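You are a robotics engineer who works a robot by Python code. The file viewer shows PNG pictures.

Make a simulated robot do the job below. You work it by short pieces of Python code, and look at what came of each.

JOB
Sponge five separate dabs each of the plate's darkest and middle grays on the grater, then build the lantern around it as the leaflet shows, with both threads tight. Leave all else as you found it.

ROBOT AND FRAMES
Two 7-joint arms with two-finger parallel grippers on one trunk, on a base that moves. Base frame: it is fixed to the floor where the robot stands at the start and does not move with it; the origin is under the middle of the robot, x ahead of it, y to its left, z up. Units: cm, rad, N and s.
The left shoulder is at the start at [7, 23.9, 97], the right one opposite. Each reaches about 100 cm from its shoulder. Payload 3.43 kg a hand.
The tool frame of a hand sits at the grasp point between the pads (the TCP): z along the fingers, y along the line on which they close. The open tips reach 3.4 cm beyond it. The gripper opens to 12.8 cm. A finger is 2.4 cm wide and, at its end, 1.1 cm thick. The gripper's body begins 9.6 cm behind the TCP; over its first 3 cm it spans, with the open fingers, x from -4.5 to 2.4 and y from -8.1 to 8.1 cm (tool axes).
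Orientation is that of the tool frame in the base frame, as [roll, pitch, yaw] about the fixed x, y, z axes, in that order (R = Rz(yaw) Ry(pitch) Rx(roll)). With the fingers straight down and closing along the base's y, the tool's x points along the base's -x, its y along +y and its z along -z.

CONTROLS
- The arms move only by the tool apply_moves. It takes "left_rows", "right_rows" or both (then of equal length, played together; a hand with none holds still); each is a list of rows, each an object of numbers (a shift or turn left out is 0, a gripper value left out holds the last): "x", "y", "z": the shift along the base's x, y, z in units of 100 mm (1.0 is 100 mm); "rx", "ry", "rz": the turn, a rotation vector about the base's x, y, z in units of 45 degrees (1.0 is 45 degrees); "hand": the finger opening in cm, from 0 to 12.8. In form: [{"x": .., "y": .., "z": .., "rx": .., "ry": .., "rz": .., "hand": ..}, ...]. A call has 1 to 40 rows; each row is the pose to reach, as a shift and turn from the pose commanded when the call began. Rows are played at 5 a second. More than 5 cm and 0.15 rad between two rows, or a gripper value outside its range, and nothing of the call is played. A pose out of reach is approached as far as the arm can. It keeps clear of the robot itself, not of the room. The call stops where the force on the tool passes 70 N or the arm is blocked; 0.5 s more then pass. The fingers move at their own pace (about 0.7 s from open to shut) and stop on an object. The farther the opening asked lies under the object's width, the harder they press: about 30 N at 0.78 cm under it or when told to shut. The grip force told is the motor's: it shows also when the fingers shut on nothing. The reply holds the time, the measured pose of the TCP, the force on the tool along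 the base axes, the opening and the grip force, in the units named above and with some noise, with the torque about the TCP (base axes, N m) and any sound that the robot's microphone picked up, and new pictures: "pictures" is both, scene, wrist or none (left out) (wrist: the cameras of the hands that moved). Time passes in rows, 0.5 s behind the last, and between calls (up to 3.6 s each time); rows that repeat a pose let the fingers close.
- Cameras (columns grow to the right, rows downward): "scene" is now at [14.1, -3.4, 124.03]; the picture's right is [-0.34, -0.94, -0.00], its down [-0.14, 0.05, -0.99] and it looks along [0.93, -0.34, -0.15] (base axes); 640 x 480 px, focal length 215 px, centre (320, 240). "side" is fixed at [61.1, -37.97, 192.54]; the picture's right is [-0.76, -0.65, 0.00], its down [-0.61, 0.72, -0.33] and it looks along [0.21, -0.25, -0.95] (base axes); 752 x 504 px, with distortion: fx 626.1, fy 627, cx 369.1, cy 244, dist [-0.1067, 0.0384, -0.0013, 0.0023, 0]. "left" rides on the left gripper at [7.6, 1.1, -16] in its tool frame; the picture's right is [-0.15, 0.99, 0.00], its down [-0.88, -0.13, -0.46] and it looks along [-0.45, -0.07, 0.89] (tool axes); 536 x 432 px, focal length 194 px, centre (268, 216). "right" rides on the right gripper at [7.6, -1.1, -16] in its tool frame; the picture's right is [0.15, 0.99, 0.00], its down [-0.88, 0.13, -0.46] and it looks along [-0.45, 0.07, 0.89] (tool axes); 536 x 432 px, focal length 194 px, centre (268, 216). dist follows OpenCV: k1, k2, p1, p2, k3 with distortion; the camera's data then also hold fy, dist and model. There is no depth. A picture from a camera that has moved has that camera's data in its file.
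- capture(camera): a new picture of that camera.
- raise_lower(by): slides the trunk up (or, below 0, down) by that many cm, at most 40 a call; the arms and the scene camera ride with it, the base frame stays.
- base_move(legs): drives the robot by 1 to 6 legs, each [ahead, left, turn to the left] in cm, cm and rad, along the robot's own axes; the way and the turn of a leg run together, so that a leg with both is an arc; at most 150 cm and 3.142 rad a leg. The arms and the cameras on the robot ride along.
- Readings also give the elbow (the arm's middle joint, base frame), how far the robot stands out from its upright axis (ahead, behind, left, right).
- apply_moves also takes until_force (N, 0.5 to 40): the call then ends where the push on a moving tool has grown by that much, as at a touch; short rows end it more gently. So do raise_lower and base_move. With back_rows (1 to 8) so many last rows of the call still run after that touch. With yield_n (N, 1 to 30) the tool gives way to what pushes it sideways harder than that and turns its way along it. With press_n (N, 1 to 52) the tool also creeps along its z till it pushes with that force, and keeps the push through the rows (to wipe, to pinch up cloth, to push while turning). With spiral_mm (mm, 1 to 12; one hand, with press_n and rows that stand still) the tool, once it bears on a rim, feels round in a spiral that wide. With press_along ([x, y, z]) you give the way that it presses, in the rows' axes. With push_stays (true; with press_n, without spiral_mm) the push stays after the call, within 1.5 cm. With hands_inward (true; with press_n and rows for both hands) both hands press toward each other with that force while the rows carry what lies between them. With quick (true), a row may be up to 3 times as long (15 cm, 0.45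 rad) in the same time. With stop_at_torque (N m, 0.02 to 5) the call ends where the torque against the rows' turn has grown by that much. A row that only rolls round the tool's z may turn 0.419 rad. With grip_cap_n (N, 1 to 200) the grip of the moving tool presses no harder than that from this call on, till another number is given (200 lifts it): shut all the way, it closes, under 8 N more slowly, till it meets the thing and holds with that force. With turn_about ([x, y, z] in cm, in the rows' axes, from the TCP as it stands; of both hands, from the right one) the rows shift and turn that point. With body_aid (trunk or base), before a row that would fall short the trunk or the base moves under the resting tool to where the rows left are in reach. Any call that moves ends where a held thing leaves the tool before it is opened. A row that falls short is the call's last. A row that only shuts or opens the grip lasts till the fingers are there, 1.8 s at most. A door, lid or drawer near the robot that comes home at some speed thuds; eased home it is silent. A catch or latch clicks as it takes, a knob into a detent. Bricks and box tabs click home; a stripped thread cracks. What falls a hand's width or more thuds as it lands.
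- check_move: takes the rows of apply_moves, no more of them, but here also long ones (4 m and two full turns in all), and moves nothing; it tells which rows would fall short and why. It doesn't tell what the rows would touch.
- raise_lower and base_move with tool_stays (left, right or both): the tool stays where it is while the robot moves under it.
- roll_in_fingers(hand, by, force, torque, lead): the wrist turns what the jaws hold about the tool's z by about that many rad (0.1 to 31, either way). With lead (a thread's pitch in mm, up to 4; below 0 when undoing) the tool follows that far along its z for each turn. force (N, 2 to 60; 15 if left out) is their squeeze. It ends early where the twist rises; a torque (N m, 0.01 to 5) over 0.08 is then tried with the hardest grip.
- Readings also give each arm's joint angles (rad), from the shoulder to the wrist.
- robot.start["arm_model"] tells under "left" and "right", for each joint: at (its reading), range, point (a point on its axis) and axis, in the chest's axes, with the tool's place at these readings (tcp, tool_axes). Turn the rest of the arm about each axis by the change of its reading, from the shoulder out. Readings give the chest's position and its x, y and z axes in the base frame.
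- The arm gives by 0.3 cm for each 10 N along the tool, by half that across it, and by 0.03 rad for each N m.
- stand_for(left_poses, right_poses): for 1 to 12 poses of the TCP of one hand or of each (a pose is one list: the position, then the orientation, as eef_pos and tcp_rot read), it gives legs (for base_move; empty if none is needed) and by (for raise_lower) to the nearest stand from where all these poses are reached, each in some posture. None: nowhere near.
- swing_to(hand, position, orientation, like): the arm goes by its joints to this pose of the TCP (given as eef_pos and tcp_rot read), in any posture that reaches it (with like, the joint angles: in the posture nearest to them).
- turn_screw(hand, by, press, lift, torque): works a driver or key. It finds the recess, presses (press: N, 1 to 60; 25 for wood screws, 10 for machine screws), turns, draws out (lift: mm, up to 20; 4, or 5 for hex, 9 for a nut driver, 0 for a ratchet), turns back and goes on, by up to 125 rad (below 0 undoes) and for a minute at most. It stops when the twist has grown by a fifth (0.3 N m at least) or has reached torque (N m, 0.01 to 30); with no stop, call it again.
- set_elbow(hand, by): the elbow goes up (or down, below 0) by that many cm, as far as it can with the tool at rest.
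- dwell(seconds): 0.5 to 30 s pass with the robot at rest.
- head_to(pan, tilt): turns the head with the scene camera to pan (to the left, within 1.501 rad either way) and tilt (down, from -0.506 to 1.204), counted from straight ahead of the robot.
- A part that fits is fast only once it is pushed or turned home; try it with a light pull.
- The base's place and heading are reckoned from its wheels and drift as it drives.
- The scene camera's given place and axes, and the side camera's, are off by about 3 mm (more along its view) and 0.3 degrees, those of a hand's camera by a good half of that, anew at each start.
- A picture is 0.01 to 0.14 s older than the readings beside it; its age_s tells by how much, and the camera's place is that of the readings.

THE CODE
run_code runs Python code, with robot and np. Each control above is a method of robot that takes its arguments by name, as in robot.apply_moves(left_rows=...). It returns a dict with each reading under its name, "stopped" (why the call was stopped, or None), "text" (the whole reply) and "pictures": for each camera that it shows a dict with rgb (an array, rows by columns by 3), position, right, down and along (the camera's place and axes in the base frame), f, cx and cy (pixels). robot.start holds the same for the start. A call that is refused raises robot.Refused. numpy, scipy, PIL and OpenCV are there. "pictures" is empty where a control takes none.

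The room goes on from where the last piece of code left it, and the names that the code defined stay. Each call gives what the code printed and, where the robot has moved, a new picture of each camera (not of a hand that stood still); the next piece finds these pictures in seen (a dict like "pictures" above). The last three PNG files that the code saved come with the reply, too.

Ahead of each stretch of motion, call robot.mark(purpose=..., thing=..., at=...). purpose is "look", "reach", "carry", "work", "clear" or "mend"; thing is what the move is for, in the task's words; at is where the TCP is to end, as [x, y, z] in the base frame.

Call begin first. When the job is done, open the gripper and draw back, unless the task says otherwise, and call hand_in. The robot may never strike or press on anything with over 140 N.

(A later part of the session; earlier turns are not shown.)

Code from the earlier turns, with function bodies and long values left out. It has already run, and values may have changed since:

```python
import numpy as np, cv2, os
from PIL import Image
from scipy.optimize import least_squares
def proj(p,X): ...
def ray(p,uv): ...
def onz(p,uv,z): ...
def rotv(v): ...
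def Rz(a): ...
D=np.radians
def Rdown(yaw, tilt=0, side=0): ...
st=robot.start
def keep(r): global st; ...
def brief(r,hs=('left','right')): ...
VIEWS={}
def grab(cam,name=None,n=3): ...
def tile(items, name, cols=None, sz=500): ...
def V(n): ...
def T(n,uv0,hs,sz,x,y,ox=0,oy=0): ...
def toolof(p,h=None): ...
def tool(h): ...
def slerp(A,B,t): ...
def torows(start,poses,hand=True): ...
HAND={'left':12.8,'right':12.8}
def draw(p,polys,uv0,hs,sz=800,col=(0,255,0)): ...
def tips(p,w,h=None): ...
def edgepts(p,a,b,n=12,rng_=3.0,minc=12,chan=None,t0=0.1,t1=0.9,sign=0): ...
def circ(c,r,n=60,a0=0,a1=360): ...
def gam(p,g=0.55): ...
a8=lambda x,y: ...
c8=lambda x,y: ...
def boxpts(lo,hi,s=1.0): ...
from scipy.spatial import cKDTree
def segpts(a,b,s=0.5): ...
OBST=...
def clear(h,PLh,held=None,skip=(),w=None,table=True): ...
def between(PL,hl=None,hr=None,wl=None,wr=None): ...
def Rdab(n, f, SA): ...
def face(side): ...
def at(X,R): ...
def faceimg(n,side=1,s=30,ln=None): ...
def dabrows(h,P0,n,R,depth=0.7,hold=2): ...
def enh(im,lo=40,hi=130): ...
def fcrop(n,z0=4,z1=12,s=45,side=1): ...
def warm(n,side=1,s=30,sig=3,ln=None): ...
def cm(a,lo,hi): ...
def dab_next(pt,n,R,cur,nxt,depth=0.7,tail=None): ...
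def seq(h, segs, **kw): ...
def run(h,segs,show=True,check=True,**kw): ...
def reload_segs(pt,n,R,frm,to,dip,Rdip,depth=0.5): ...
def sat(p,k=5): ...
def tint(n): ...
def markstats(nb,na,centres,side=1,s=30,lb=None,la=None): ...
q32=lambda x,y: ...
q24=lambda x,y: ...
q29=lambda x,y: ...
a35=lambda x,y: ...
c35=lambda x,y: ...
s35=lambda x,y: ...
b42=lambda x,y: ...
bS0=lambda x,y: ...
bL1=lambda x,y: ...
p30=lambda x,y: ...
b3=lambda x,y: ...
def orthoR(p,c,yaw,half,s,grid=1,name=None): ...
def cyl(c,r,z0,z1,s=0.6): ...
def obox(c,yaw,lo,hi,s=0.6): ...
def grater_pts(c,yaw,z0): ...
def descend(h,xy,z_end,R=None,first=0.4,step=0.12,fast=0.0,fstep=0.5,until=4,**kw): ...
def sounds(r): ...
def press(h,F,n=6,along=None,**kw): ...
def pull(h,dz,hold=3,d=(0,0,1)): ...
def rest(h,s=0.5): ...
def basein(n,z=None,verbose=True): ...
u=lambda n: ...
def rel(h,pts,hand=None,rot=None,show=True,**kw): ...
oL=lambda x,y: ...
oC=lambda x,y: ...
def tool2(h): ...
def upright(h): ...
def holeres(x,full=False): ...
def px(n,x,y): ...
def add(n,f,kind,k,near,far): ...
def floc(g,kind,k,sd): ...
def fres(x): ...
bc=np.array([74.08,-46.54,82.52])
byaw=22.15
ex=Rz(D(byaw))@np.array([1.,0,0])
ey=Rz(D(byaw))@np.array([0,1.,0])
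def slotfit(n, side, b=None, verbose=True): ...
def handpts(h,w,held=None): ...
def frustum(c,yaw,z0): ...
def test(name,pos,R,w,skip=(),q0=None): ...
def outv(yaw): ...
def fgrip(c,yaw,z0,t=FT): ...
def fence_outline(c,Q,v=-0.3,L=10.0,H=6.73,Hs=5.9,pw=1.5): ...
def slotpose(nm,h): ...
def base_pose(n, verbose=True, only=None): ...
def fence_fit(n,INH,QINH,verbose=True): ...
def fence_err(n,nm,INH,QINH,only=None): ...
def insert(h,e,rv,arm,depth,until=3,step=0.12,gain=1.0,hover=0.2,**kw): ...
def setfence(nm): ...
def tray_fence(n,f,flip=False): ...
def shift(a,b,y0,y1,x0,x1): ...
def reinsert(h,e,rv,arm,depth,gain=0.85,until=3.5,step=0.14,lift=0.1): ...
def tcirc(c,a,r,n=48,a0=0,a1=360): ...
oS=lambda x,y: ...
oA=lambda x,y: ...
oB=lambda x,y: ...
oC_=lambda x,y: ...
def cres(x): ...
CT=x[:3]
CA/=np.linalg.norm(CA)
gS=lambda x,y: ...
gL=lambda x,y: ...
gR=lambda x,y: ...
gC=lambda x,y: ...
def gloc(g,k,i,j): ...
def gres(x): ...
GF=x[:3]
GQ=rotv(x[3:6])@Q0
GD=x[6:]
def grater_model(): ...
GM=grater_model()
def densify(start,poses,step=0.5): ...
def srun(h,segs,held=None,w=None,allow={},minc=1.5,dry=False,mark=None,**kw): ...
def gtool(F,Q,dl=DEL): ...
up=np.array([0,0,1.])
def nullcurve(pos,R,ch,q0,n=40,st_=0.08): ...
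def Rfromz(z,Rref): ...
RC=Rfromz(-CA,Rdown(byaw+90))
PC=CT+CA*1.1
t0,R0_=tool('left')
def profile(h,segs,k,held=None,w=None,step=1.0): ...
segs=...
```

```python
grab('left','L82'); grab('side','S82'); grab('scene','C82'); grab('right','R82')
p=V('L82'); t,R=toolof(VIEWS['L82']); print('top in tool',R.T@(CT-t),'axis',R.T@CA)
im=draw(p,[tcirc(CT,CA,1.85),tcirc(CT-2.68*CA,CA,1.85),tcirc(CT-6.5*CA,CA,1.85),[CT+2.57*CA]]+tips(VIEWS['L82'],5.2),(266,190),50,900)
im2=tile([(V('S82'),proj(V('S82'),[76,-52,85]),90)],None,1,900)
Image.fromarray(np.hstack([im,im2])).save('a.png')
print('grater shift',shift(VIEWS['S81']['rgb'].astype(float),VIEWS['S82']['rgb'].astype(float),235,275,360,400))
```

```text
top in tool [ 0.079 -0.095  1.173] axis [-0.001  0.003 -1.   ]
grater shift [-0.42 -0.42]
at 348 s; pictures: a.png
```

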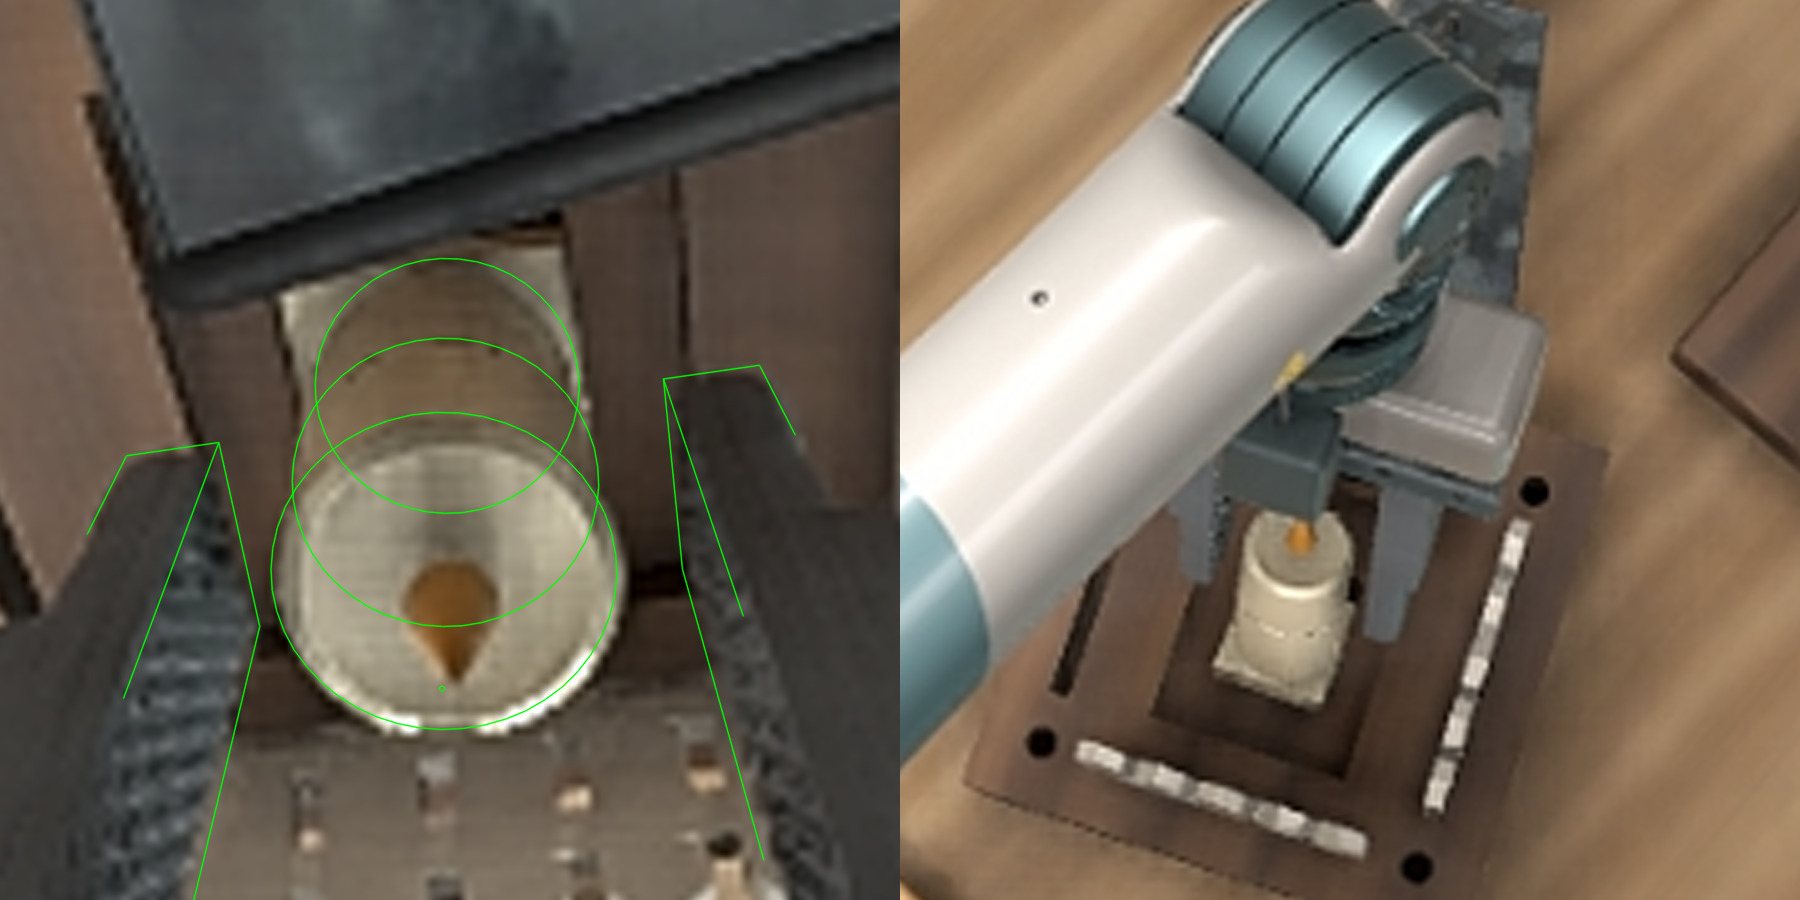

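```python
r=rel('left',[(0,0,0)]*4,hand=[4.2,0,0,0])
t,R=tool('left'); CIN=np.array([0.03,0,1.17+7.45])
foot=t+R@CIN; RU=Rdown(byaw+90); tgt=np.array([bc[0],bc[1],82.1])
poses=[]
for f,lift in [(0,0.5),(0.1,1.0),(0.35,1.2),(0.65,1.15),(0.9,0.9),(1,0.7),(1,0.7)]:
    Rr=slerp(R,RU,f); c_=foot+(tgt-foot)*np.array([f,f,0])+np.array([0,0,lift]); poses.append((c_-Rr@CIN,Rr,0))
print(foot,[np.round(q[0],1) for q in poses]); print(clear('left',poses,skip=('candle',),w=3.5))
r=keep(robot.apply_moves(left_rows=torows((t,R),poses,False))); brief(r,['left'])
```

```text
rows 4 None | pos [74.71, -48.3, 89.77] [3.115, 0.314, -1.193] F [-1.0, 0.1, 1.7] M [0.0, 0.11, 0.02] w 3.53 g 29.6 []
[ 73.452 -45.853  81.464] [array([ 74.7, -48.2,  90.2]), array([ 74.6, -48.1,  90.7]), array([ 74.5, -47.6,  91.1]), array([ 74.3, -47.1,  91.2]), array([ 74.1, -46.7,  91. ]), array([ 74.1, -46.5,  90.8]), array([ 74.1, -46.5,  90.8])]
{'base': (4.1, 0), 'f_left': (5.3, 6), 'f_near': (3.5, 1), 'grater': (3.5, 0), 'table': (7.3, 0)}
t 350.8 stopped: None
  left [ 74.1  -46.46  90.75] [-3.139  0.003 -1.183] F [0.6, -0.3, 0.0] M [-0.01, 0.0, -0.01] w 3.53 g 30.0 
     q [1.564, 0.935, -1.691, 2.053, -1.639, 1.463, 0.499] elb [73.99, -12.88, 118.31]
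  extra {"left joints allow a turn about the tool's z of": [3.491, -2.443]}
at 351 s; pictures: scene, left, side
```

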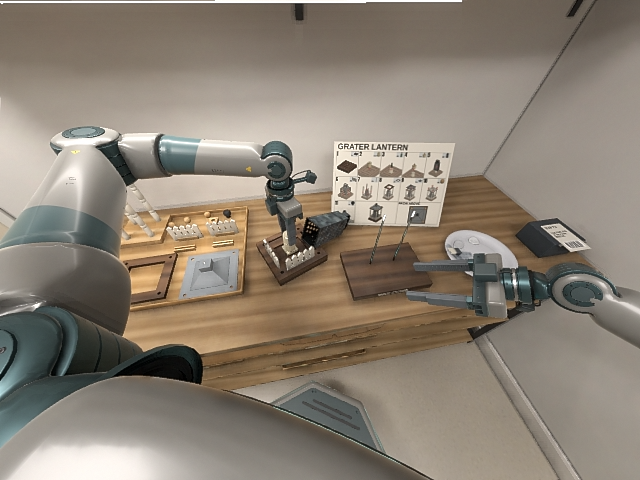

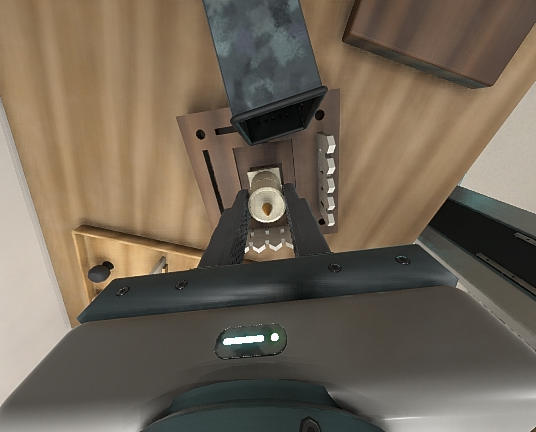

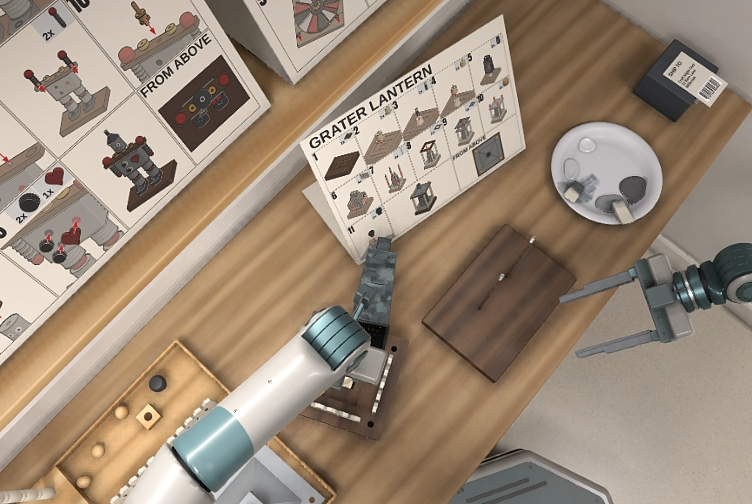

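```python
grab('left','L83'); grab('side','S83'); grab('scene','C83'); grab('right','R83')
p=V('L83'); t,R=toolof(VIEWS['L83']); b=base_pose('L83'); print(t+R@CIN)
ims=[tile([(gam(V(n),0.8),(266,180),30)],None,1,750) for n in ['L83','L64']]
Image.fromarray(np.hstack(ims)).save('a.png')
tile([(V('S83'),proj(V('S83'),bc),40),(V('C83'),proj(V('C83'),bc+2*up),20),(V('R83'),proj(V('R83'),bc+3*up),20)],'b.png',3,550)
```

```text
L83 base [ 73.937 -46.311  82.595  22.026] ['bF', 'bN'] res px 0.03
[ 73.998 -46.314  82.228]
at 351 s; pictures: a.png, b.png
```

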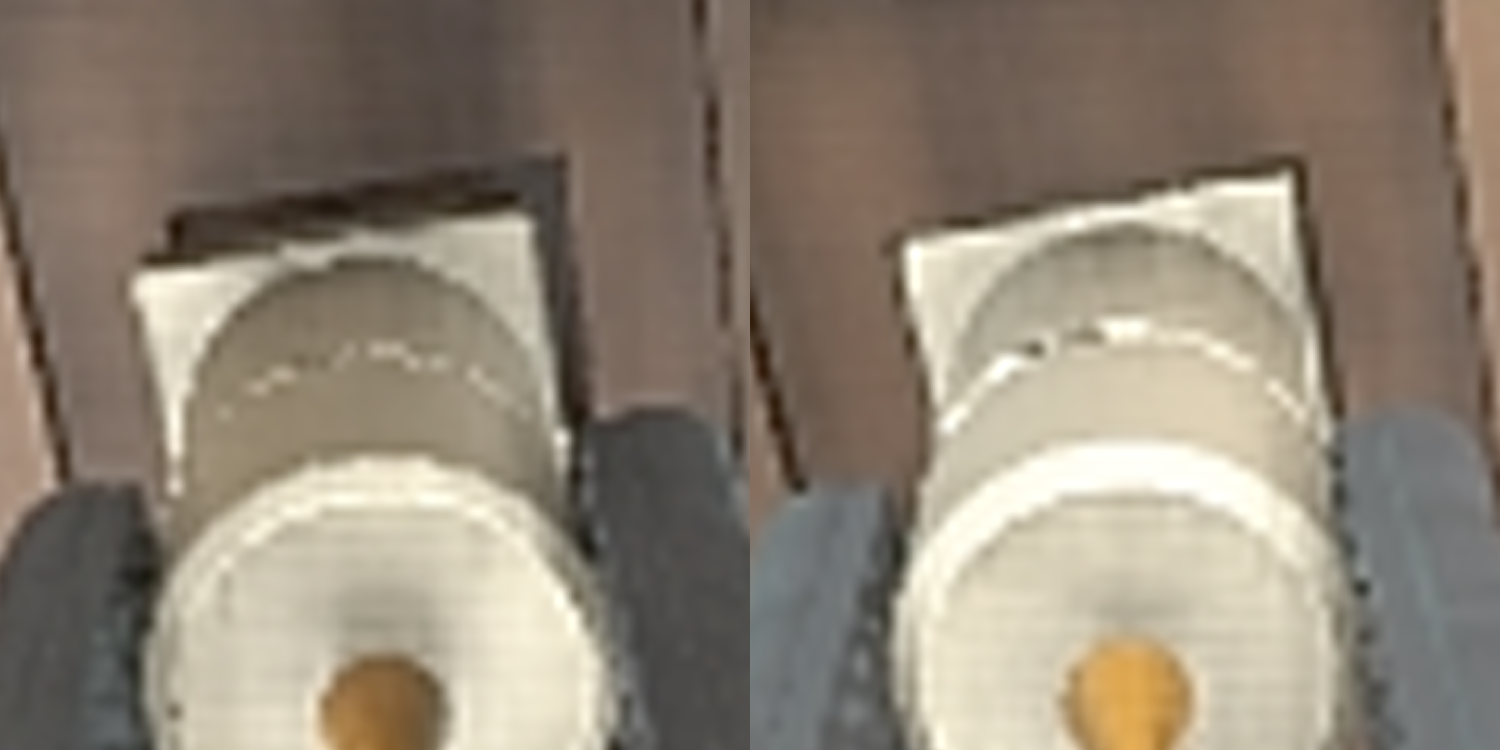

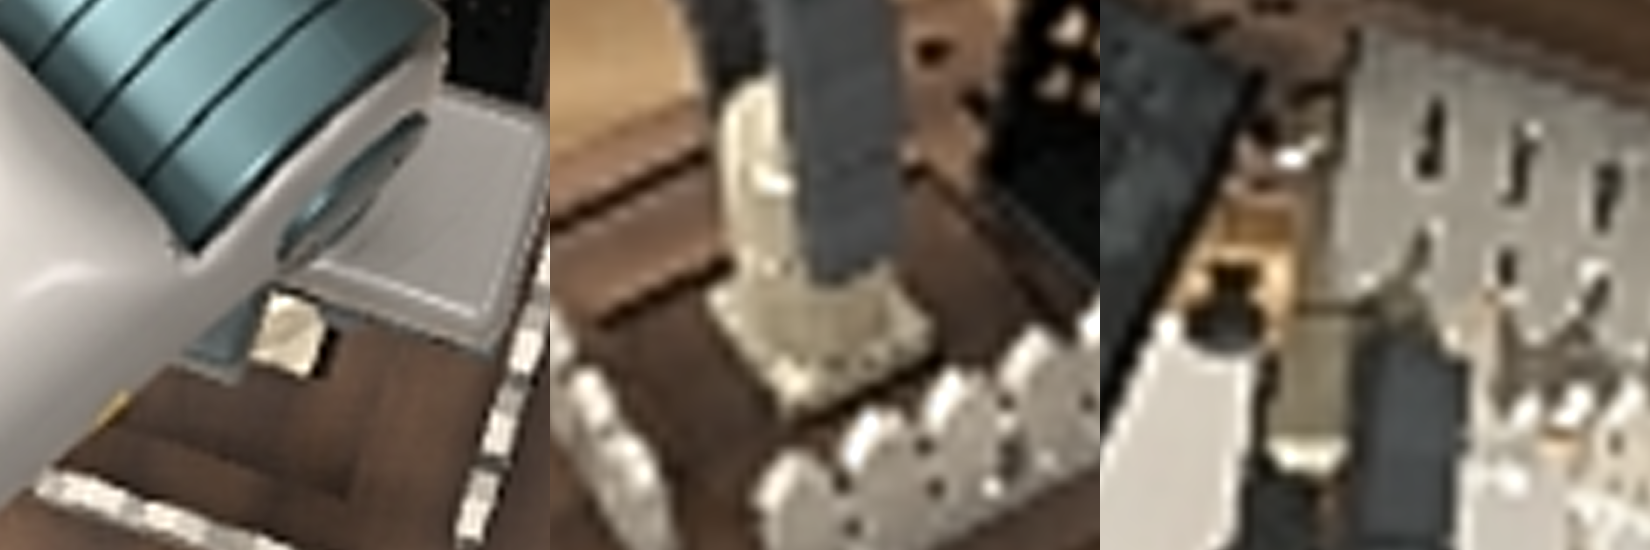

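```python
o3=lambda x,y:T('L83',(266,180),30,750,x,y); o4=lambda x,y:T('L64',(266,180),30,750,x,y,750,0)
zr=81.72+0.075
Pk=np.array([onz(*o3(168,212),zr),onz(*o3(568,157),zr)]); print('pocket',Pk,np.linalg.norm(Pk[1]-Pk[0]))
Pk4=np.array([onz(*o4(888,232),81.72),onz(*o4(1303,158),81.72)]); Ft4=np.array([onz(*o4(901,241),81.72),onz(*o4(1294,172),81.72)]); print('ref',np.linalg.norm(Pk4[1]-Pk4[0]),np.linalg.norm(Ft4[1]-Ft4[0]))
for zf in (82.9,83.1,83.3):
    Ft=np.array([onz(*o3(131,284),zf),onz(*o3(531,219),zf)]); d=Pk.mean(0)-Ft.mean(0)
    a1=np.degrees(np.arctan2(*(Pk[1]-Pk[0])[1::-1])); a2=np.degrees(np.arctan2(*(Ft[1]-Ft[0])[1::-1]))
    print(zf,'side',round(np.linalg.norm(Ft[1]-Ft[0]),3),'move ex %.3f ey %.3f'%(d@ex,d@ey+0.06),'yaw pocket, foot',round(a1,2),round(a2,2))
```

```text
pocket [[ 76.561 -47.512  81.795]
 [ 72.719 -49.026  81.795]] 4.129690955400137
ref 4.159664000456018 3.9457681448009967
82.9 side 4.019 move ex -0.413 ey -0.292 yaw pocket, foot -158.49 -157.0
83.1 side 3.985 move ex -0.400 ey -0.243 yaw pocket, foot -158.49 -157.0
83.3 side 3.951 move ex -0.387 ey -0.193 yaw pocket, foot -158.49 -157.0
at 351 s; pictures: none, as the robot has not moved
```

```python
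def tool_circle(n,zt,r_,arc=(0,360),x0=(0,0),rng_=2.0,minc=5):
    p=V(n); t,R=toolof(VIEWS[n]); x=np.array(x0,float)
    for it in range(2):
        C_=circ([x[0],x[1],zt],r_,49,*arc)@R.T+t
        uv=np.vstack([edgepts(p,C_[i],C_[i+1],1,rng_,minc,None,0.5,0.5) for i in range(48)])
        W=[]
        for u in uv:
            o,d=ray(p,u); o=R.T@(o-t); d=R.T@d; W.append((o+d*(zt-o[2])/d[2])[:2])
        W=np.array(W); s=least_squares(lambda y:(np.hypot(*(W-y).T)-r_)/0.03,x,loss='cauchy'); x=s.x
    return np.round(x,3),len(W)
for n,z0 in [('L83',1.17),('L82',1.17),('L65',1.5),('L64',1.45)]:
    print(n,'top',tool_circle(n,z0,1.86),'inner',tool_circle(n,z0,1.52,(-80,80)),'seam',tool_circle(n,z0+2.68,1.85,(-55,55)),'body foot',tool_circle(n,z0+6.5+(0.27 if n=='L64' else 0),1.85,(-75,75),(-0.1,-0.1)))
```

```text
L83 top (array([-0.04 ,  0.011]), 44) inner (array([-0.022,  0.044]), 48) seam (array([ 0.083, -0.047]), 40) body foot (array([-0.126, -0.203]), 39)
L82 top (array([-0.025, -0.033]), 34) inner (array([0.058, 0.02 ]), 48) seam (array([-0.027, -0.072]), 26) body foot (array([-0.079, -0.195]), 35)
L65 top (array([-0.165, -0.02 ]), 48) inner (array([-0.139, -0.033]), 47) seam (array([ 0.021, -0.022]), 45) body foot (array([-0.076, -0.078]), 45)
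L64 top (array([ 0.007, -0.018]), 42) inner (array([-0.001, -0.024]), 47) seam (array([ 0.215, -0.018]), 47) body foot (array([ 0.049, -0.041]), 39)
at 351 s; pictures: none, as the robot has not moved
```

```python
t,R=toolof(VIEWS['L83']); ax=R@np.array([-0.024,-0.024,1]); ax/=np.linalg.norm(ax)
rv=np.cross(ax,[0,0,-1.])+np.array([0,0,D(-1.4)]); arm=R@np.array([-0.13,-0.2,7.9])
e=-0.37*ex-0.18*ey+np.array([0,0,-0.43])
z_h=st['left_eef_pos'][2]
r=insert('left',e,rv,arm,1.4,until=3.5,step=0.13); print('sank below rim',z_h-0.43-r['left_eef_pos'][2])
grab('left','L84'); grab('scene','C84')
Image.fromarray(np.hstack([tile([(gam(V(n),0.8),(266,180),30)],None,1,750) for n in ['L84','L64']])).save('a.png')
```

```text
rows 14 stopped in row 14 (left hand): the force | pos [73.9, -46.49, 89.53] [3.118, -0.029, -1.203] F [-0.4, 0.5, -0.1] M [0.08, 0.04, 0.08] w 3.52 g 30.2 []
sank below rim 0.789999999999992
at 354 s; pictures: scene, left, side, a.png
```

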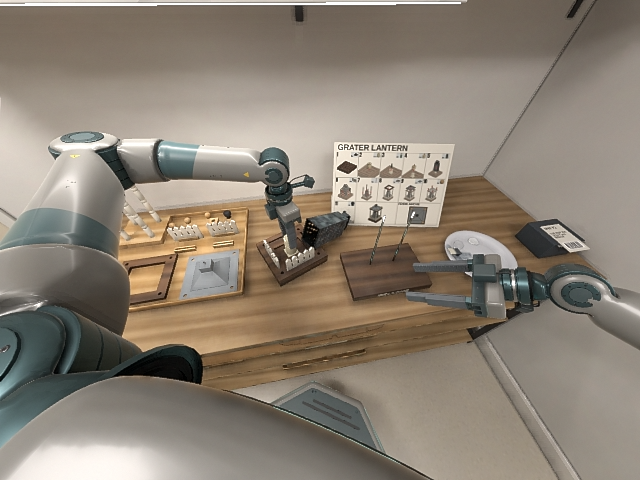

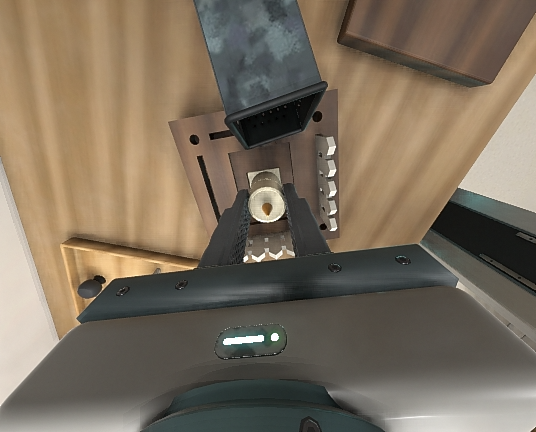

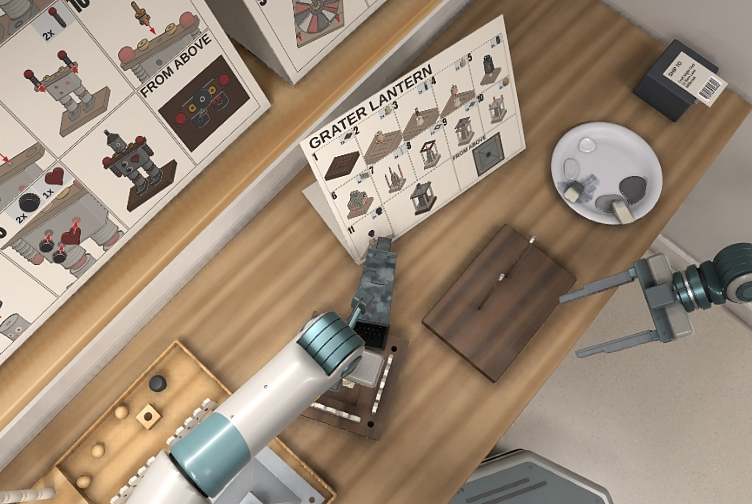

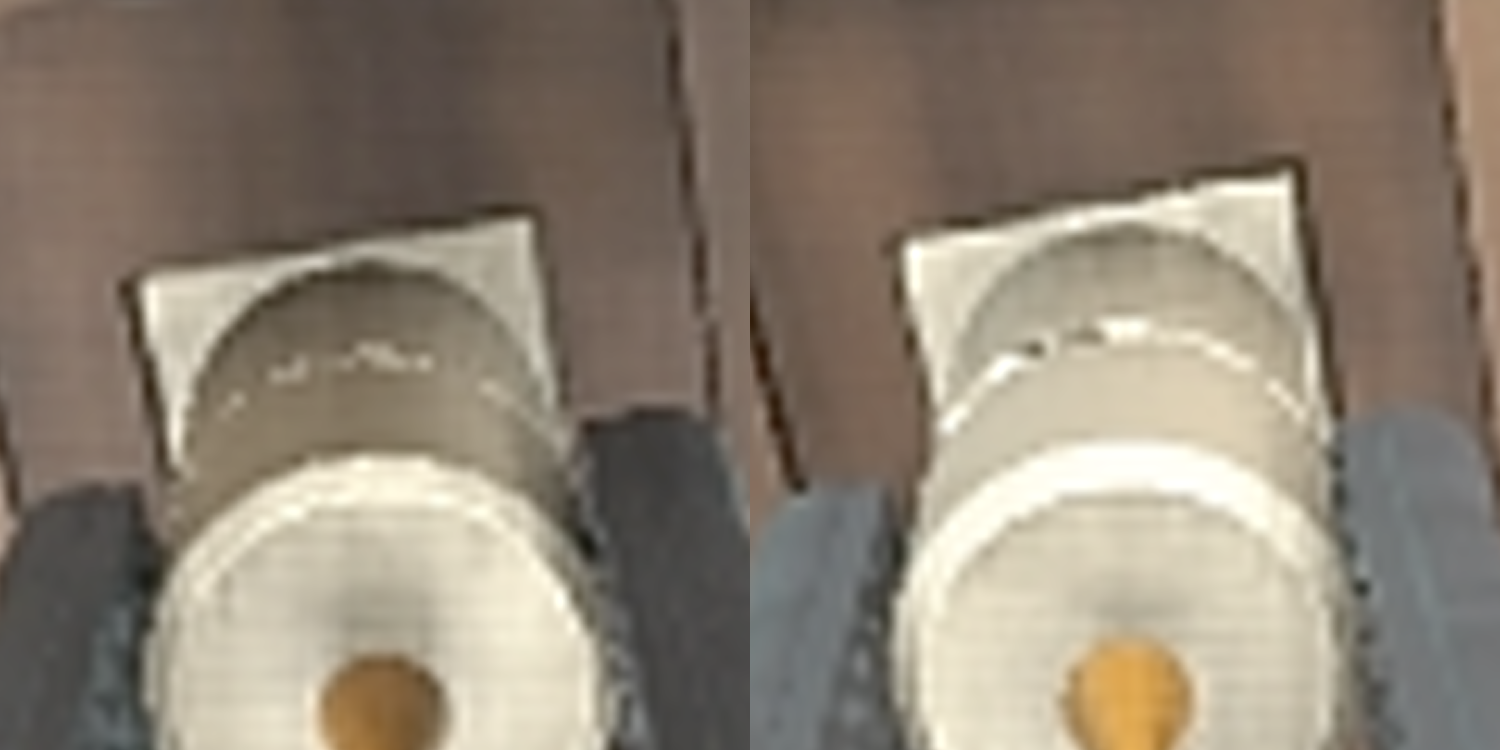

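```python
r=press('left',8,n=2,along=(0,0,-1))
r=rel('left',[(0,0,0.3),(0,0,0.35)],hand=[5.4,5.4])
OBST['candle']=np.vstack([cyl(bc[:2],1.85,81.7,88.4,0.4),cyl(bc[:2],0.5,88.4,91,0.4)])
grab('left','L85'); grab('side','S85'); grab('scene','C85'); grab('right','R85')
def grater_wire(F,Q,g=None):
    g=GD if g is None else g
    a=np.array([F+Q@gloc(g,'f',i,j) for i,j in [(1,1),(1,-1),(-1,-1),(-1,1),(1,1)]]); b=np.array([F+Q@gloc(g,'t',i,j) for i,j in [(1,1),(1,-1),(-1,-1),(-1,1),(1,1)]])
    return [a,b]+[np.array([a[i],b[i]]) for i in range(4)]
p=V('L85'); im=draw(p,grater_wire(GF,GQ),(266,120),120,900)
im2=draw(V('C85'),grater_wire(GF,GQ),proj(V('C85'),[78,-56,86]),45,900)
Image.fromarray(np.hstack([im,im2])).save('a.png')
Pg1,Rg1=gtool(GF,GQ); t0,R0_=tool('left')
segs=[([(t0+np.array([0,0,8]),None,5.6,2.5),(Pg1-9.5*Rg1[:,2]+np.array([0,1.5,0.5]),Rg1,7.6,2.5),(Pg1-5.5*Rg1[:,2],Rg1,7.6)],3.6,3),([(Pg1,Rg1,7.6)],1.6,2),1]
profile('left',segs,'grater'); profile('left',segs,'leaflet')
r=srun('left',segs,allow={'candle':0.5,'grater':0.6},dry=True)
```

```text
press 8 None F [1.2, 1.8, 7.7] [0.81, 1.19, 3.47] M [0.12, 0.05, 0.05] moved [ 0.007  0.005 -0.027] tool [ 73.979 -46.547  89.371] w 3.52 []
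rows 2 None | pos [73.87, -46.47, 89.54] [3.118, -0.03, -1.203] F [-0.5, -0.3, -1.1] M [0.0, 0.0, -0.01] w 5.41 g 0.0 []
grater [4.2, 4.4, 4.6, 4.9, 5.1, 5.3, 5.5, 5.8, 6.0, 5.5, 5.0, 4.5, 4.0, 3.3, 2.8, 2.2, 1.6, 1.3, 1.3, 1.4, 1.5, 1.7, 2.0, 2.5, 2.8, 3.1, 3.4, 3.6, 3.9, 3.9, 3.9, 4.0, 4.0, 3.4, 2.7, 2.2, 1.7, 1.4, 1.1, 1.0, 1.0, 1.0, 1.0, 1.0, 1.0, 1.0, 1.0]
leaflet [20.4, 20.5, 20.8, 21.0, 21.3, 21.5, 21.8, 22.0, 22.3, 21.8, 21.3, 20.8, 20.3, 19.5, 18.8, 18.1, 17.4, 16.7, 16.0, 15.3, 14.7, 13.9, 13.1, 12.3, 11.5, 10.8, 10.0, 9.2, 8.4, 7.6, 6.8, 6.0, 5.2, 4.8, 4.5, 4.1, 4.0, 3.8, 3.7, 3.6, 3.4, 3.3, 3.2, 3.1, 3.0, 2.8, 2.8]
17 rows; clearance {'base': (3.9, (74, -47, 90)), 'f_near': (2.5, (74, -47, 91)), 'grater': (0.9, (80, -63, 88)), 'candle': (0.7, (74, -47, 91)), 'leaflet': (2.8, (80, -63, 88))}
ok (dry)
at 356 s; pictures: scene, left, side, a.png
```

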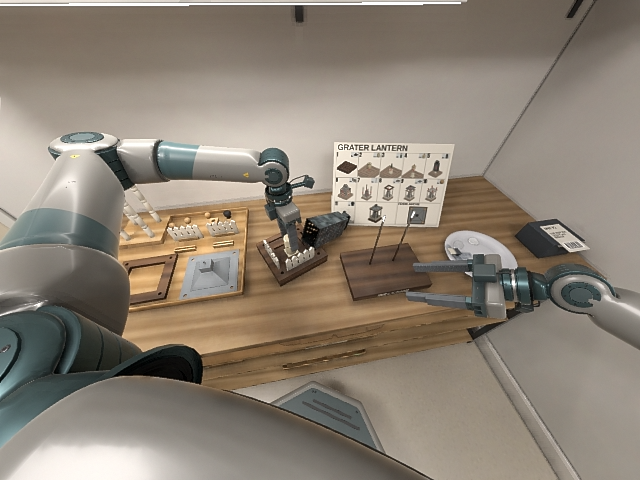

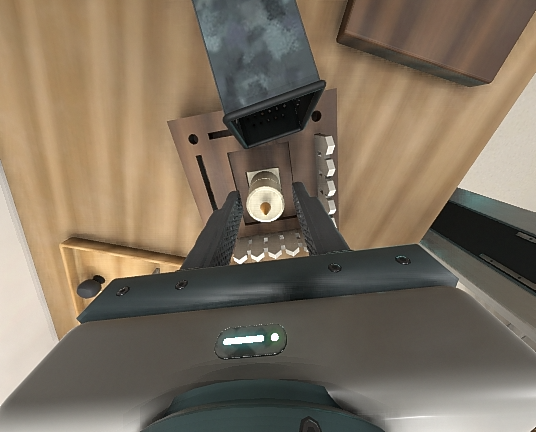

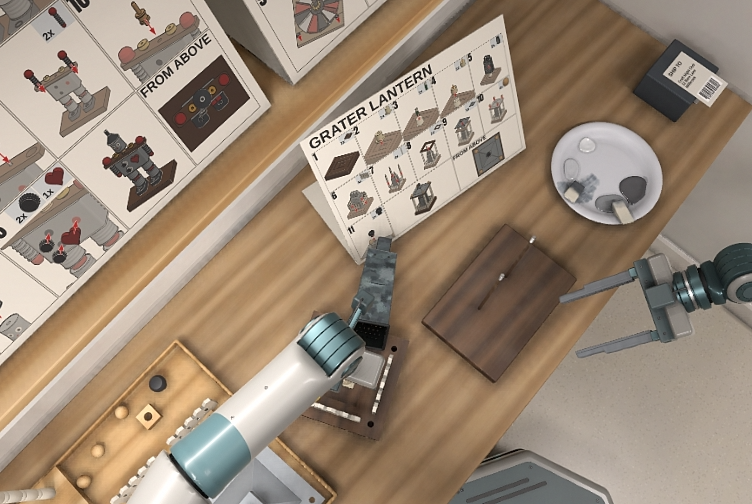

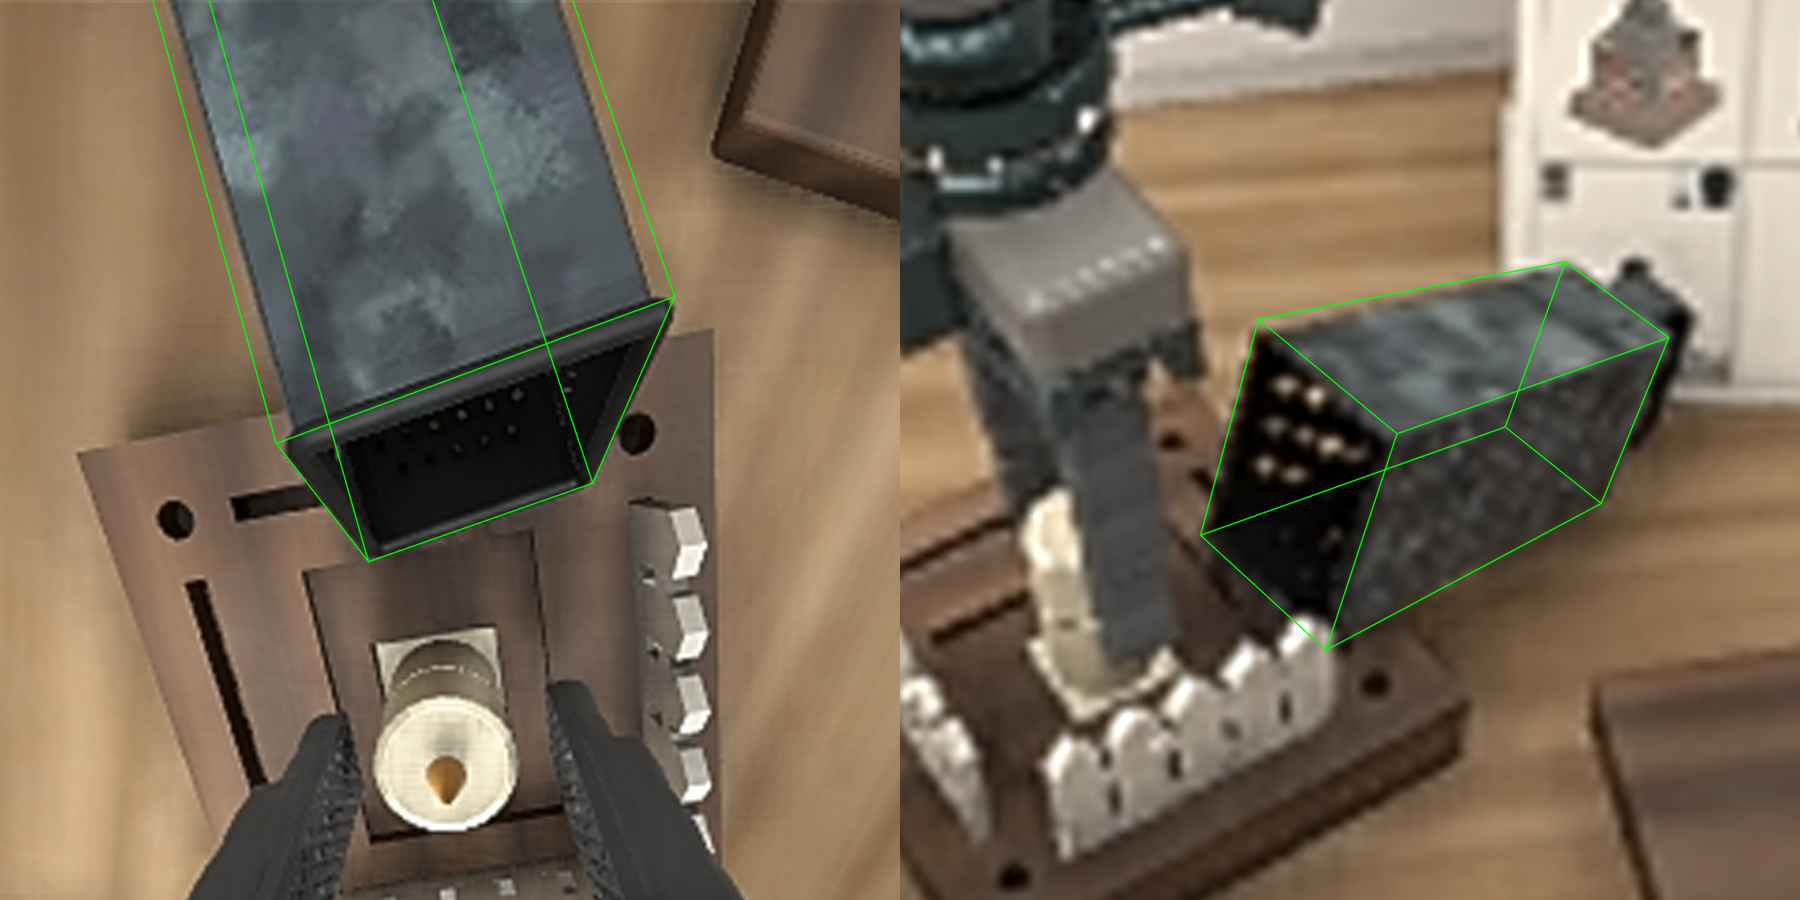

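```python
segs=[([(t0+np.array([0,0,10]),None,5.6,2.5),(Pg1-10*Rg1[:,2]+np.array([0,1.5,1.0]),Rg1,7.6,2.5),(Pg1-5.5*Rg1[:,2],Rg1,7.6)],3.6,3),([(Pg1,Rg1,7.6)],1.6,2),1]
profile('left',segs,'grater')
r=srun('left',segs,allow={'candle':0.5,'grater':0.8},mark=('mend','grater'))
```

```text
grater [4.2, 4.4, 4.6, 4.9, 5.1, 5.4, 5.6, 5.9, 6.2, 6.1, 6.1, 6.1, 6.2, 5.6, 5.0, 4.5, 4.0, 3.6, 3.3, 3.0, 2.8, 2.9, 2.9, 3.0, 3.2, 3.4, 3.8, 4.1, 4.4, 4.6, 4.8, 5.0, 5.2, 4.9, 4.7, 4.4, 4.2, 3.5, 2.8, 2.2, 1.7, 1.4, 1.1, 1.0, 1.0, 1.0, 1.0, 1.0, 1.0, 1.0, 1.0]
18 rows; clearance {'base': (3.9, (74, -47, 90)), 'f_near': (2.5, (74, -47, 91)), 'grater': (0.9, (80, -63, 88)), 'candle': (0.7, (74, -47, 91)), 'leaflet': (2.8, (80, -63, 88))}
None [80.33, -62.62, 87.55] [-3.102, 0.483, -1.026] F [-0.7, -0.1, 0.5] w 7.6 q [1.552, 0.243, -1.89, 0.993, -1.321, 1.763, 0.253] elb [72.64, -42.18, 117.85] []
at 360 s; pictures: scene, left, side
```

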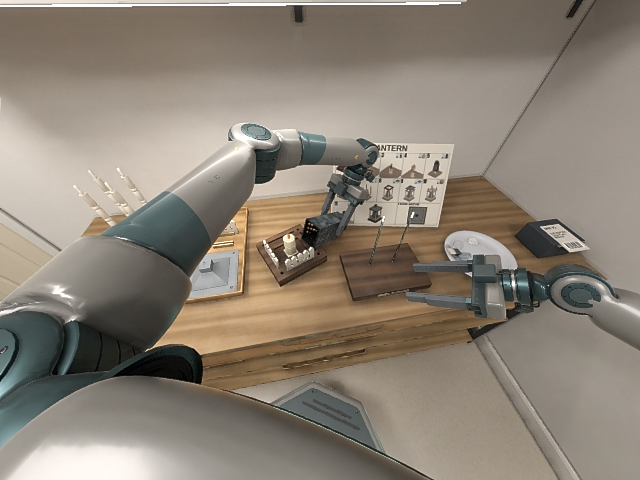

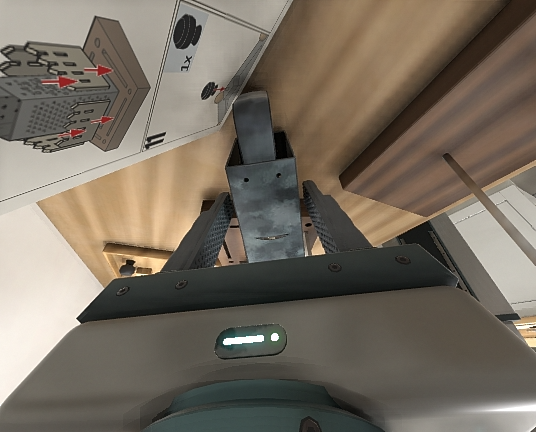

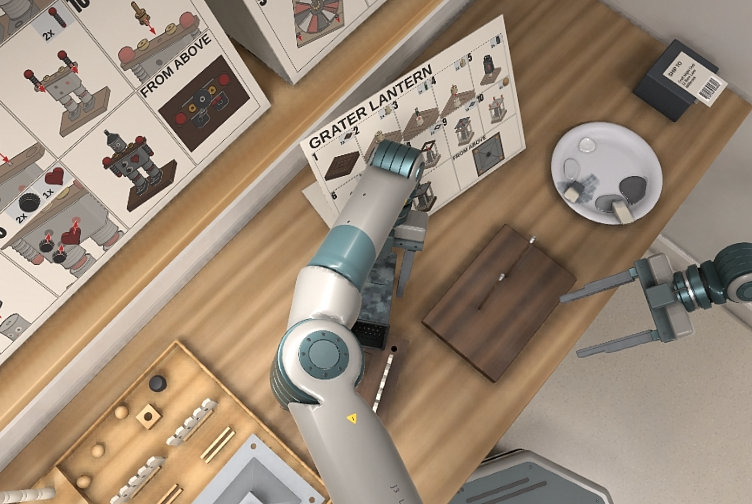

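```python
grab('left','L86'); grab('side','S86'); grab('scene','C86'); grab('right','R86')
t,R=toolof(VIEWS['L86']); print('grater foot in tool',R.T@(GF-t),np.round(R.T@GQ,3))
p=V('L86'); im=draw(p,grater_wire(GF,GQ)+tips(VIEWS['L86'],7.6),(266,180),120,900)
im2=draw(V('C86'),grater_wire(GF,GQ),proj(V('C86'),[80,-60,92]),50,900)
Image.fromarray(np.hstack([im,im2])).save('a.png')
GIN=R.T@(GF-t); QG=R.T@GQ; heldG=GM@QG.T+GIN
def gpose(F,Q): Rr=Q@QG.T; return np.array(F)-Rr@GIN,Rr
OB_g=OBST.pop('grater')
for gyaw,Fp in [(0,(94,-52)),(-10,(94,-52)),(-20,(94,-50))]:
    Ps,Rs=gpose([Fp[0],Fp[1],79.8],Rz(D(gyaw)))
    segs=[([(t+np.array([0,0.6,6.5]),None,None,3.0),(np.array([87,-54,98.5]),slerp(R,Rs,0.5),None,4.0),(Ps+np.array([-0.5,0,5]),Rs,None,2.0),(Ps,Rs)],3.0,3),1]
    print(gyaw,np.round(Ps,1)); srun('left',segs,held=heldG,w=5.5,allow={'table':0.0,'base':0,'leaflet':0},dry=True)
```

```text
grater foot in tool [-9.691 -0.062  4.763] [[-0.004 -0.16   0.987]
 [-1.     0.003 -0.004]
 [-0.002 -0.987 -0.16 ]]
0 [ 93.9 -48.9  90.1]
22 rows; clearance {'leaflet': (0.2, (80, -63, 88)), 'base': (0.7, (80, -63, 88)), 'f_near': (1.3, (80, -63, 88)), 'candle': (2.6, (80, -62, 93)), 'table': (-0.5, (80, -63, 88)), 'fenceFR': (2.0, (94, -49, 90))}
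NOT RUN: {'f_near': (1.3, 0), 'table': (-0.5, 0)} every row is in reach 22.1
-10 [ 94.5 -48.9  90.1]
22 rows; clearance {'leaflet': (0.2, (80, -63, 88)), 'base': (0.7, (80, -63, 88)), 'f_near': (1.3, (80, -63, 88)), 'candle': (2.6, (80, -62, 92)), 'table': (-0.5, (80, -63, 88)), 'wall': (3.2, (94, -49, 90)), 'fenceFR': (3.9, (94, -49, 90))}
NOT RUN: {'f_near': (1.3, 0), 'table': (-0.5, 0)} every row is in reach 22.1
-20 [ 95.  -47.   90.1]
22 rows; clearance {'leaflet': (0.2, (80, -63, 88)), 'base': (0.7, (80, -63, 88)), 'f_near': (1.3, (80, -63, 88)), 'candle': (2.6, (80, -62, 93)), 'table': (-0.5, (80, -63, 88)), 'wall': (0.1, (95, -47, 91))}
NOT RUN: {'f_near': (1.3, 0), 'table': (-0.5, 0), 'wall': (0.1, 80)} every row is in reach 22.1
at 360 s; pictures: scene, side, a.png
```

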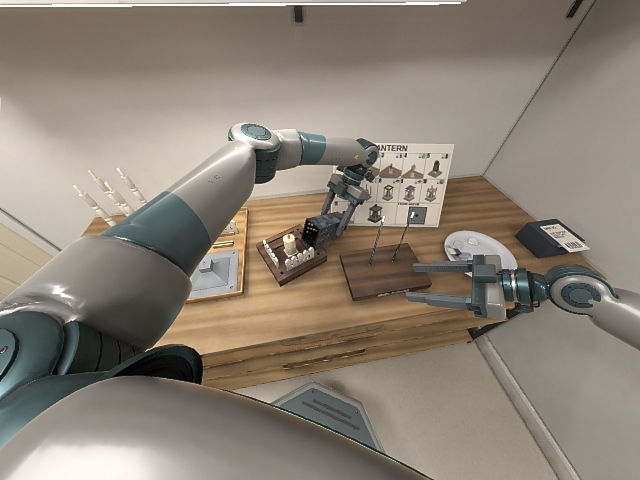

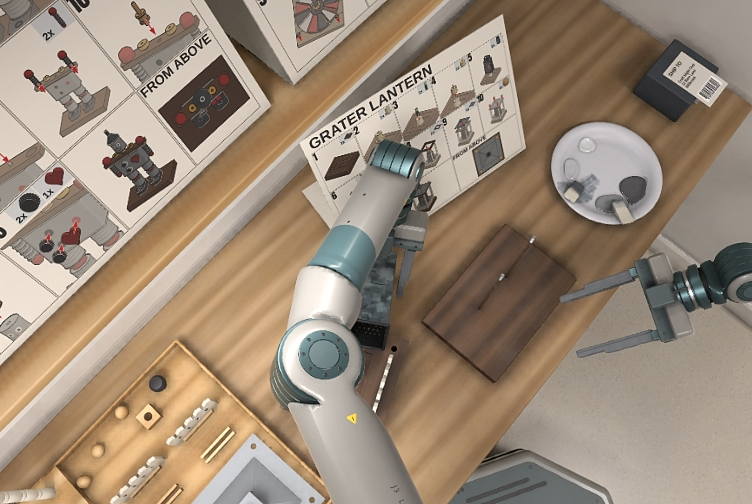

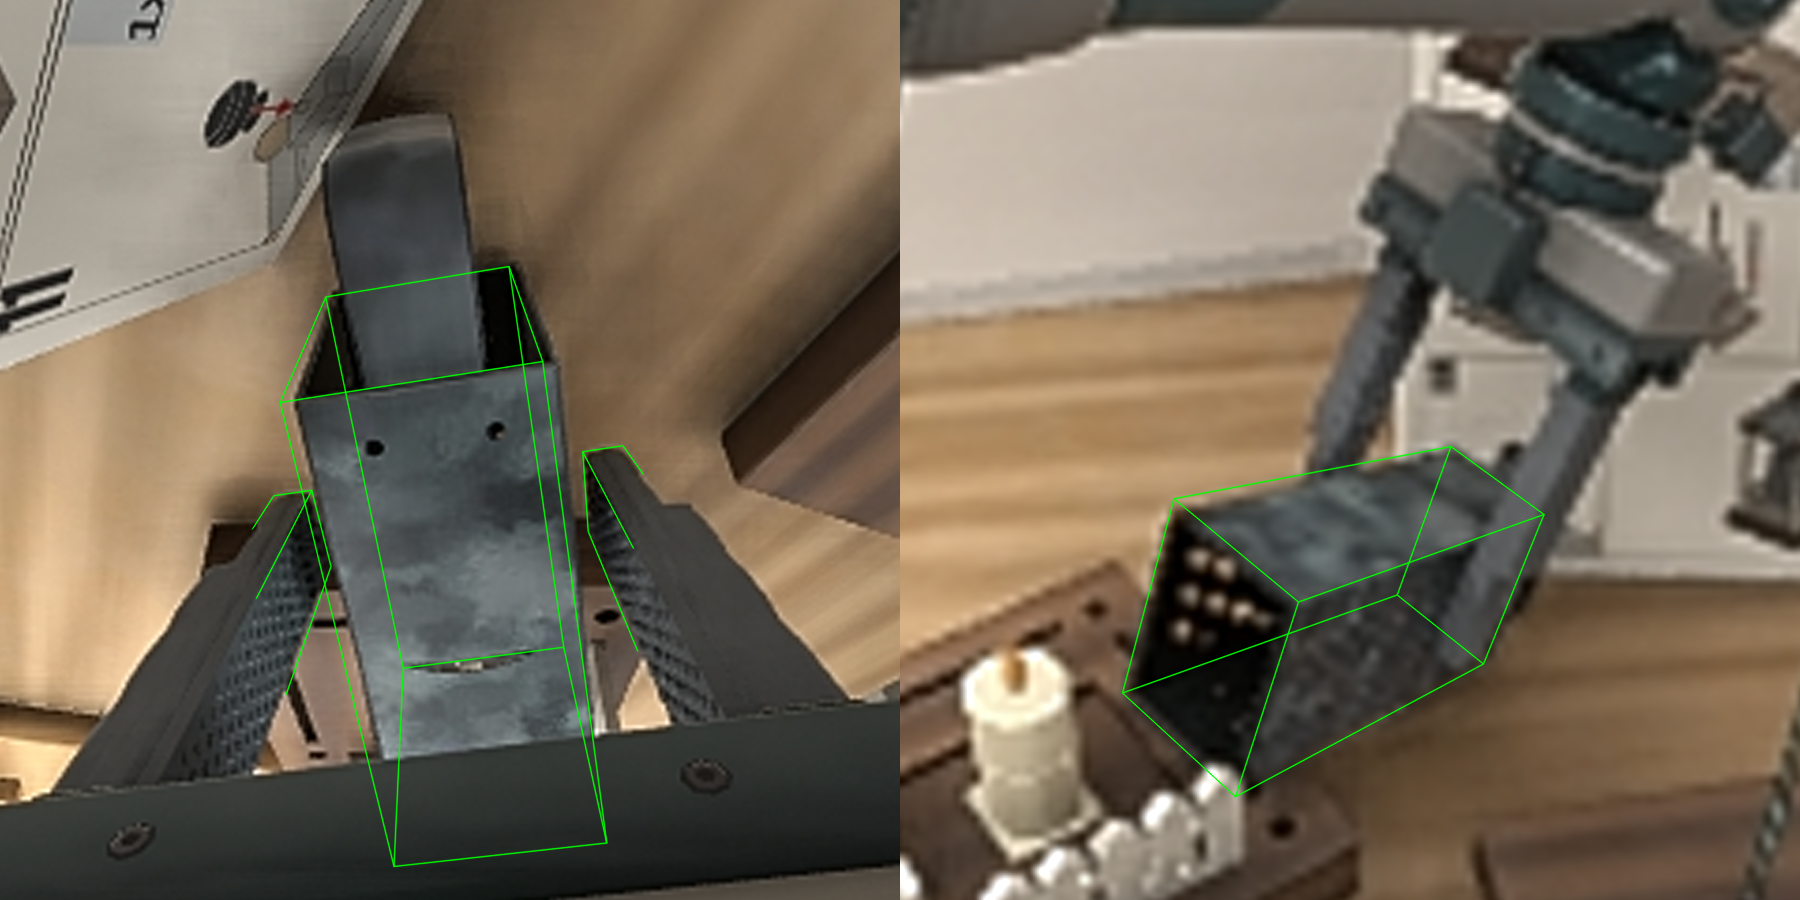

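```python
d=R[:,1]*0.2
r=rel('left',[d]*5,hand=[6.6,6.0,0,0,0])
grab('left','L87'); t,R=toolof(VIEWS['L87']); GIN=np.array([GIN[0],0,GIN[2]]); heldG=GM@QG.T+GIN
p=V('L87'); im=draw(p,grater_wire(t+R@GIN,R@QG),(266,180),120,900); Image.fromarray(im).save('a.png')
GYAW=-7; GPOS=np.array([94,-52.])
Ps,Rs=gpose([GPOS[0],GPOS[1],79.9],Rz(D(GYAW)))
segs=[([(t+np.array([-0.1,0.5,7]),None,None,3.0),(np.array([87,-54.5,99]),slerp(R,Rs,0.5),None,4.0),(Ps+np.array([-0.5,0,5]),Rs,None,2.0),(Ps,Rs)],2.8,3),1]
for k in ['leaflet','base','f_near','candle','fenceFR','wall']: profile('left',segs,k,heldG,5.5,1.5)
```

```text
rows 5 None | pos [80.08, -62.75, 87.54] [-3.106, 0.476, -1.025] F [-0.9, 0.4, 0.6] M [-0.09, -0.01, 0.02] w 5.6 g 30.0 []
leaflet [0.4, 0.8, 1.2, 1.8, 2.5, 2.8, 3.1, 3.0, 3.0, 3.0, 3.0, 3.1, 3.2, 3.4, 3.6, 3.7, 3.9, 4.2, 4.4, 4.6, 4.8, 4.9, 5.1, 5.2, 5.4, 5.6, 5.9, 6.2, 6.5, 6.9, 7.3, 7.8, 8.3, 8.5, 8.4, 8.3, 8.2, 8.3, 8.4, 8.5, 8.5]
base [1.0, 1.8, 2.7, 3.9, 5.2, 5.8, 6.5, 6.4, 6.3, 5.9, 5.5, 5.2, 4.9, 4.6, 4.4, 4.2, 4.0, 3.9, 3.9, 3.8, 3.7, 3.4, 3.3, 3.2, 3.2, 3.2, 3.3, 3.3, 3.4, 3.4, 3.5, 3.6, 3.9, 4.1, 4.5, 4.3, 4.5, 4.6, 4.6, 4.7, 4.7]
f_near [1.1, 1.1, 1.1, 1.2, 1.7, 2.4, 3.2, 3.6, 4.1, 4.7, 5.3, 5.9, 6.6, 7.2, 7.8, 8.5, 9.1, 9.7, 10.3, 10.9, 11.5, 12.1, 12.7, 13.3, 13.9, 14.4, 15.0, 15.6, 16.1, 16.7, 17.2, 17.8, 18.3, 18.8, 19.3, 19.7, 20.0, 20.1, 20.2, 20.3, 20.3]
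candle [2.9, 2.8, 2.7, 2.6, 2.7, 2.8, 3.0, 3.0, 3.0, 3.1, 3.3, 3.4, 3.6, 3.7, 3.9, 4.2, 4.6, 5.0, 5.4, 5.9, 6.3, 6.8, 7.2, 7.7, 8.2, 8.7, 9.2, 9.8, 10.4, 11.0, 11.7, 12.3, 12.9, 13.5, 14.1, 14.0, 14.2, 14.1, 14.1, 14.1, 14.1]
fenceFR [24.9, 24.8, 24.8, 24.7, 24.7, 24.2, 23.8, 23.3, 22.8, 22.4, 22.1, 21.8, 21.5, 21.1, 20.7, 20.3, 19.8, 19.3, 18.9, 18.5, 18.1, 17.8, 17.7, 17.5, 17.5, 17.6, 17.6, 17.7, 17.0, 15.6, 14.3, 12.9, 11.5, 10.0, 8.6, 7.0, 5.6, 4.9, 4.3, 3.8, 3.8]
wall [15.3, 15.3, 15.3, 15.3, 15.3, 15.3, 15.4, 15.4, 15.4, 15.4, 15.3, 15.1, 14.9, 14.5, 14.2, 13.8, 13.5, 13.1, 12.7, 12.3, 11.9, 11.5, 11.0, 10.6, 10.2, 9.7, 9.3, 8.8, 8.3, 7.8, 7.3, 6.8, 6.2, 5.7, 5.1, 4.7, 4.2, 4.1, 4.1, 4.0, 4.0]
at 362 s; pictures: scene, left, side, a.png
```

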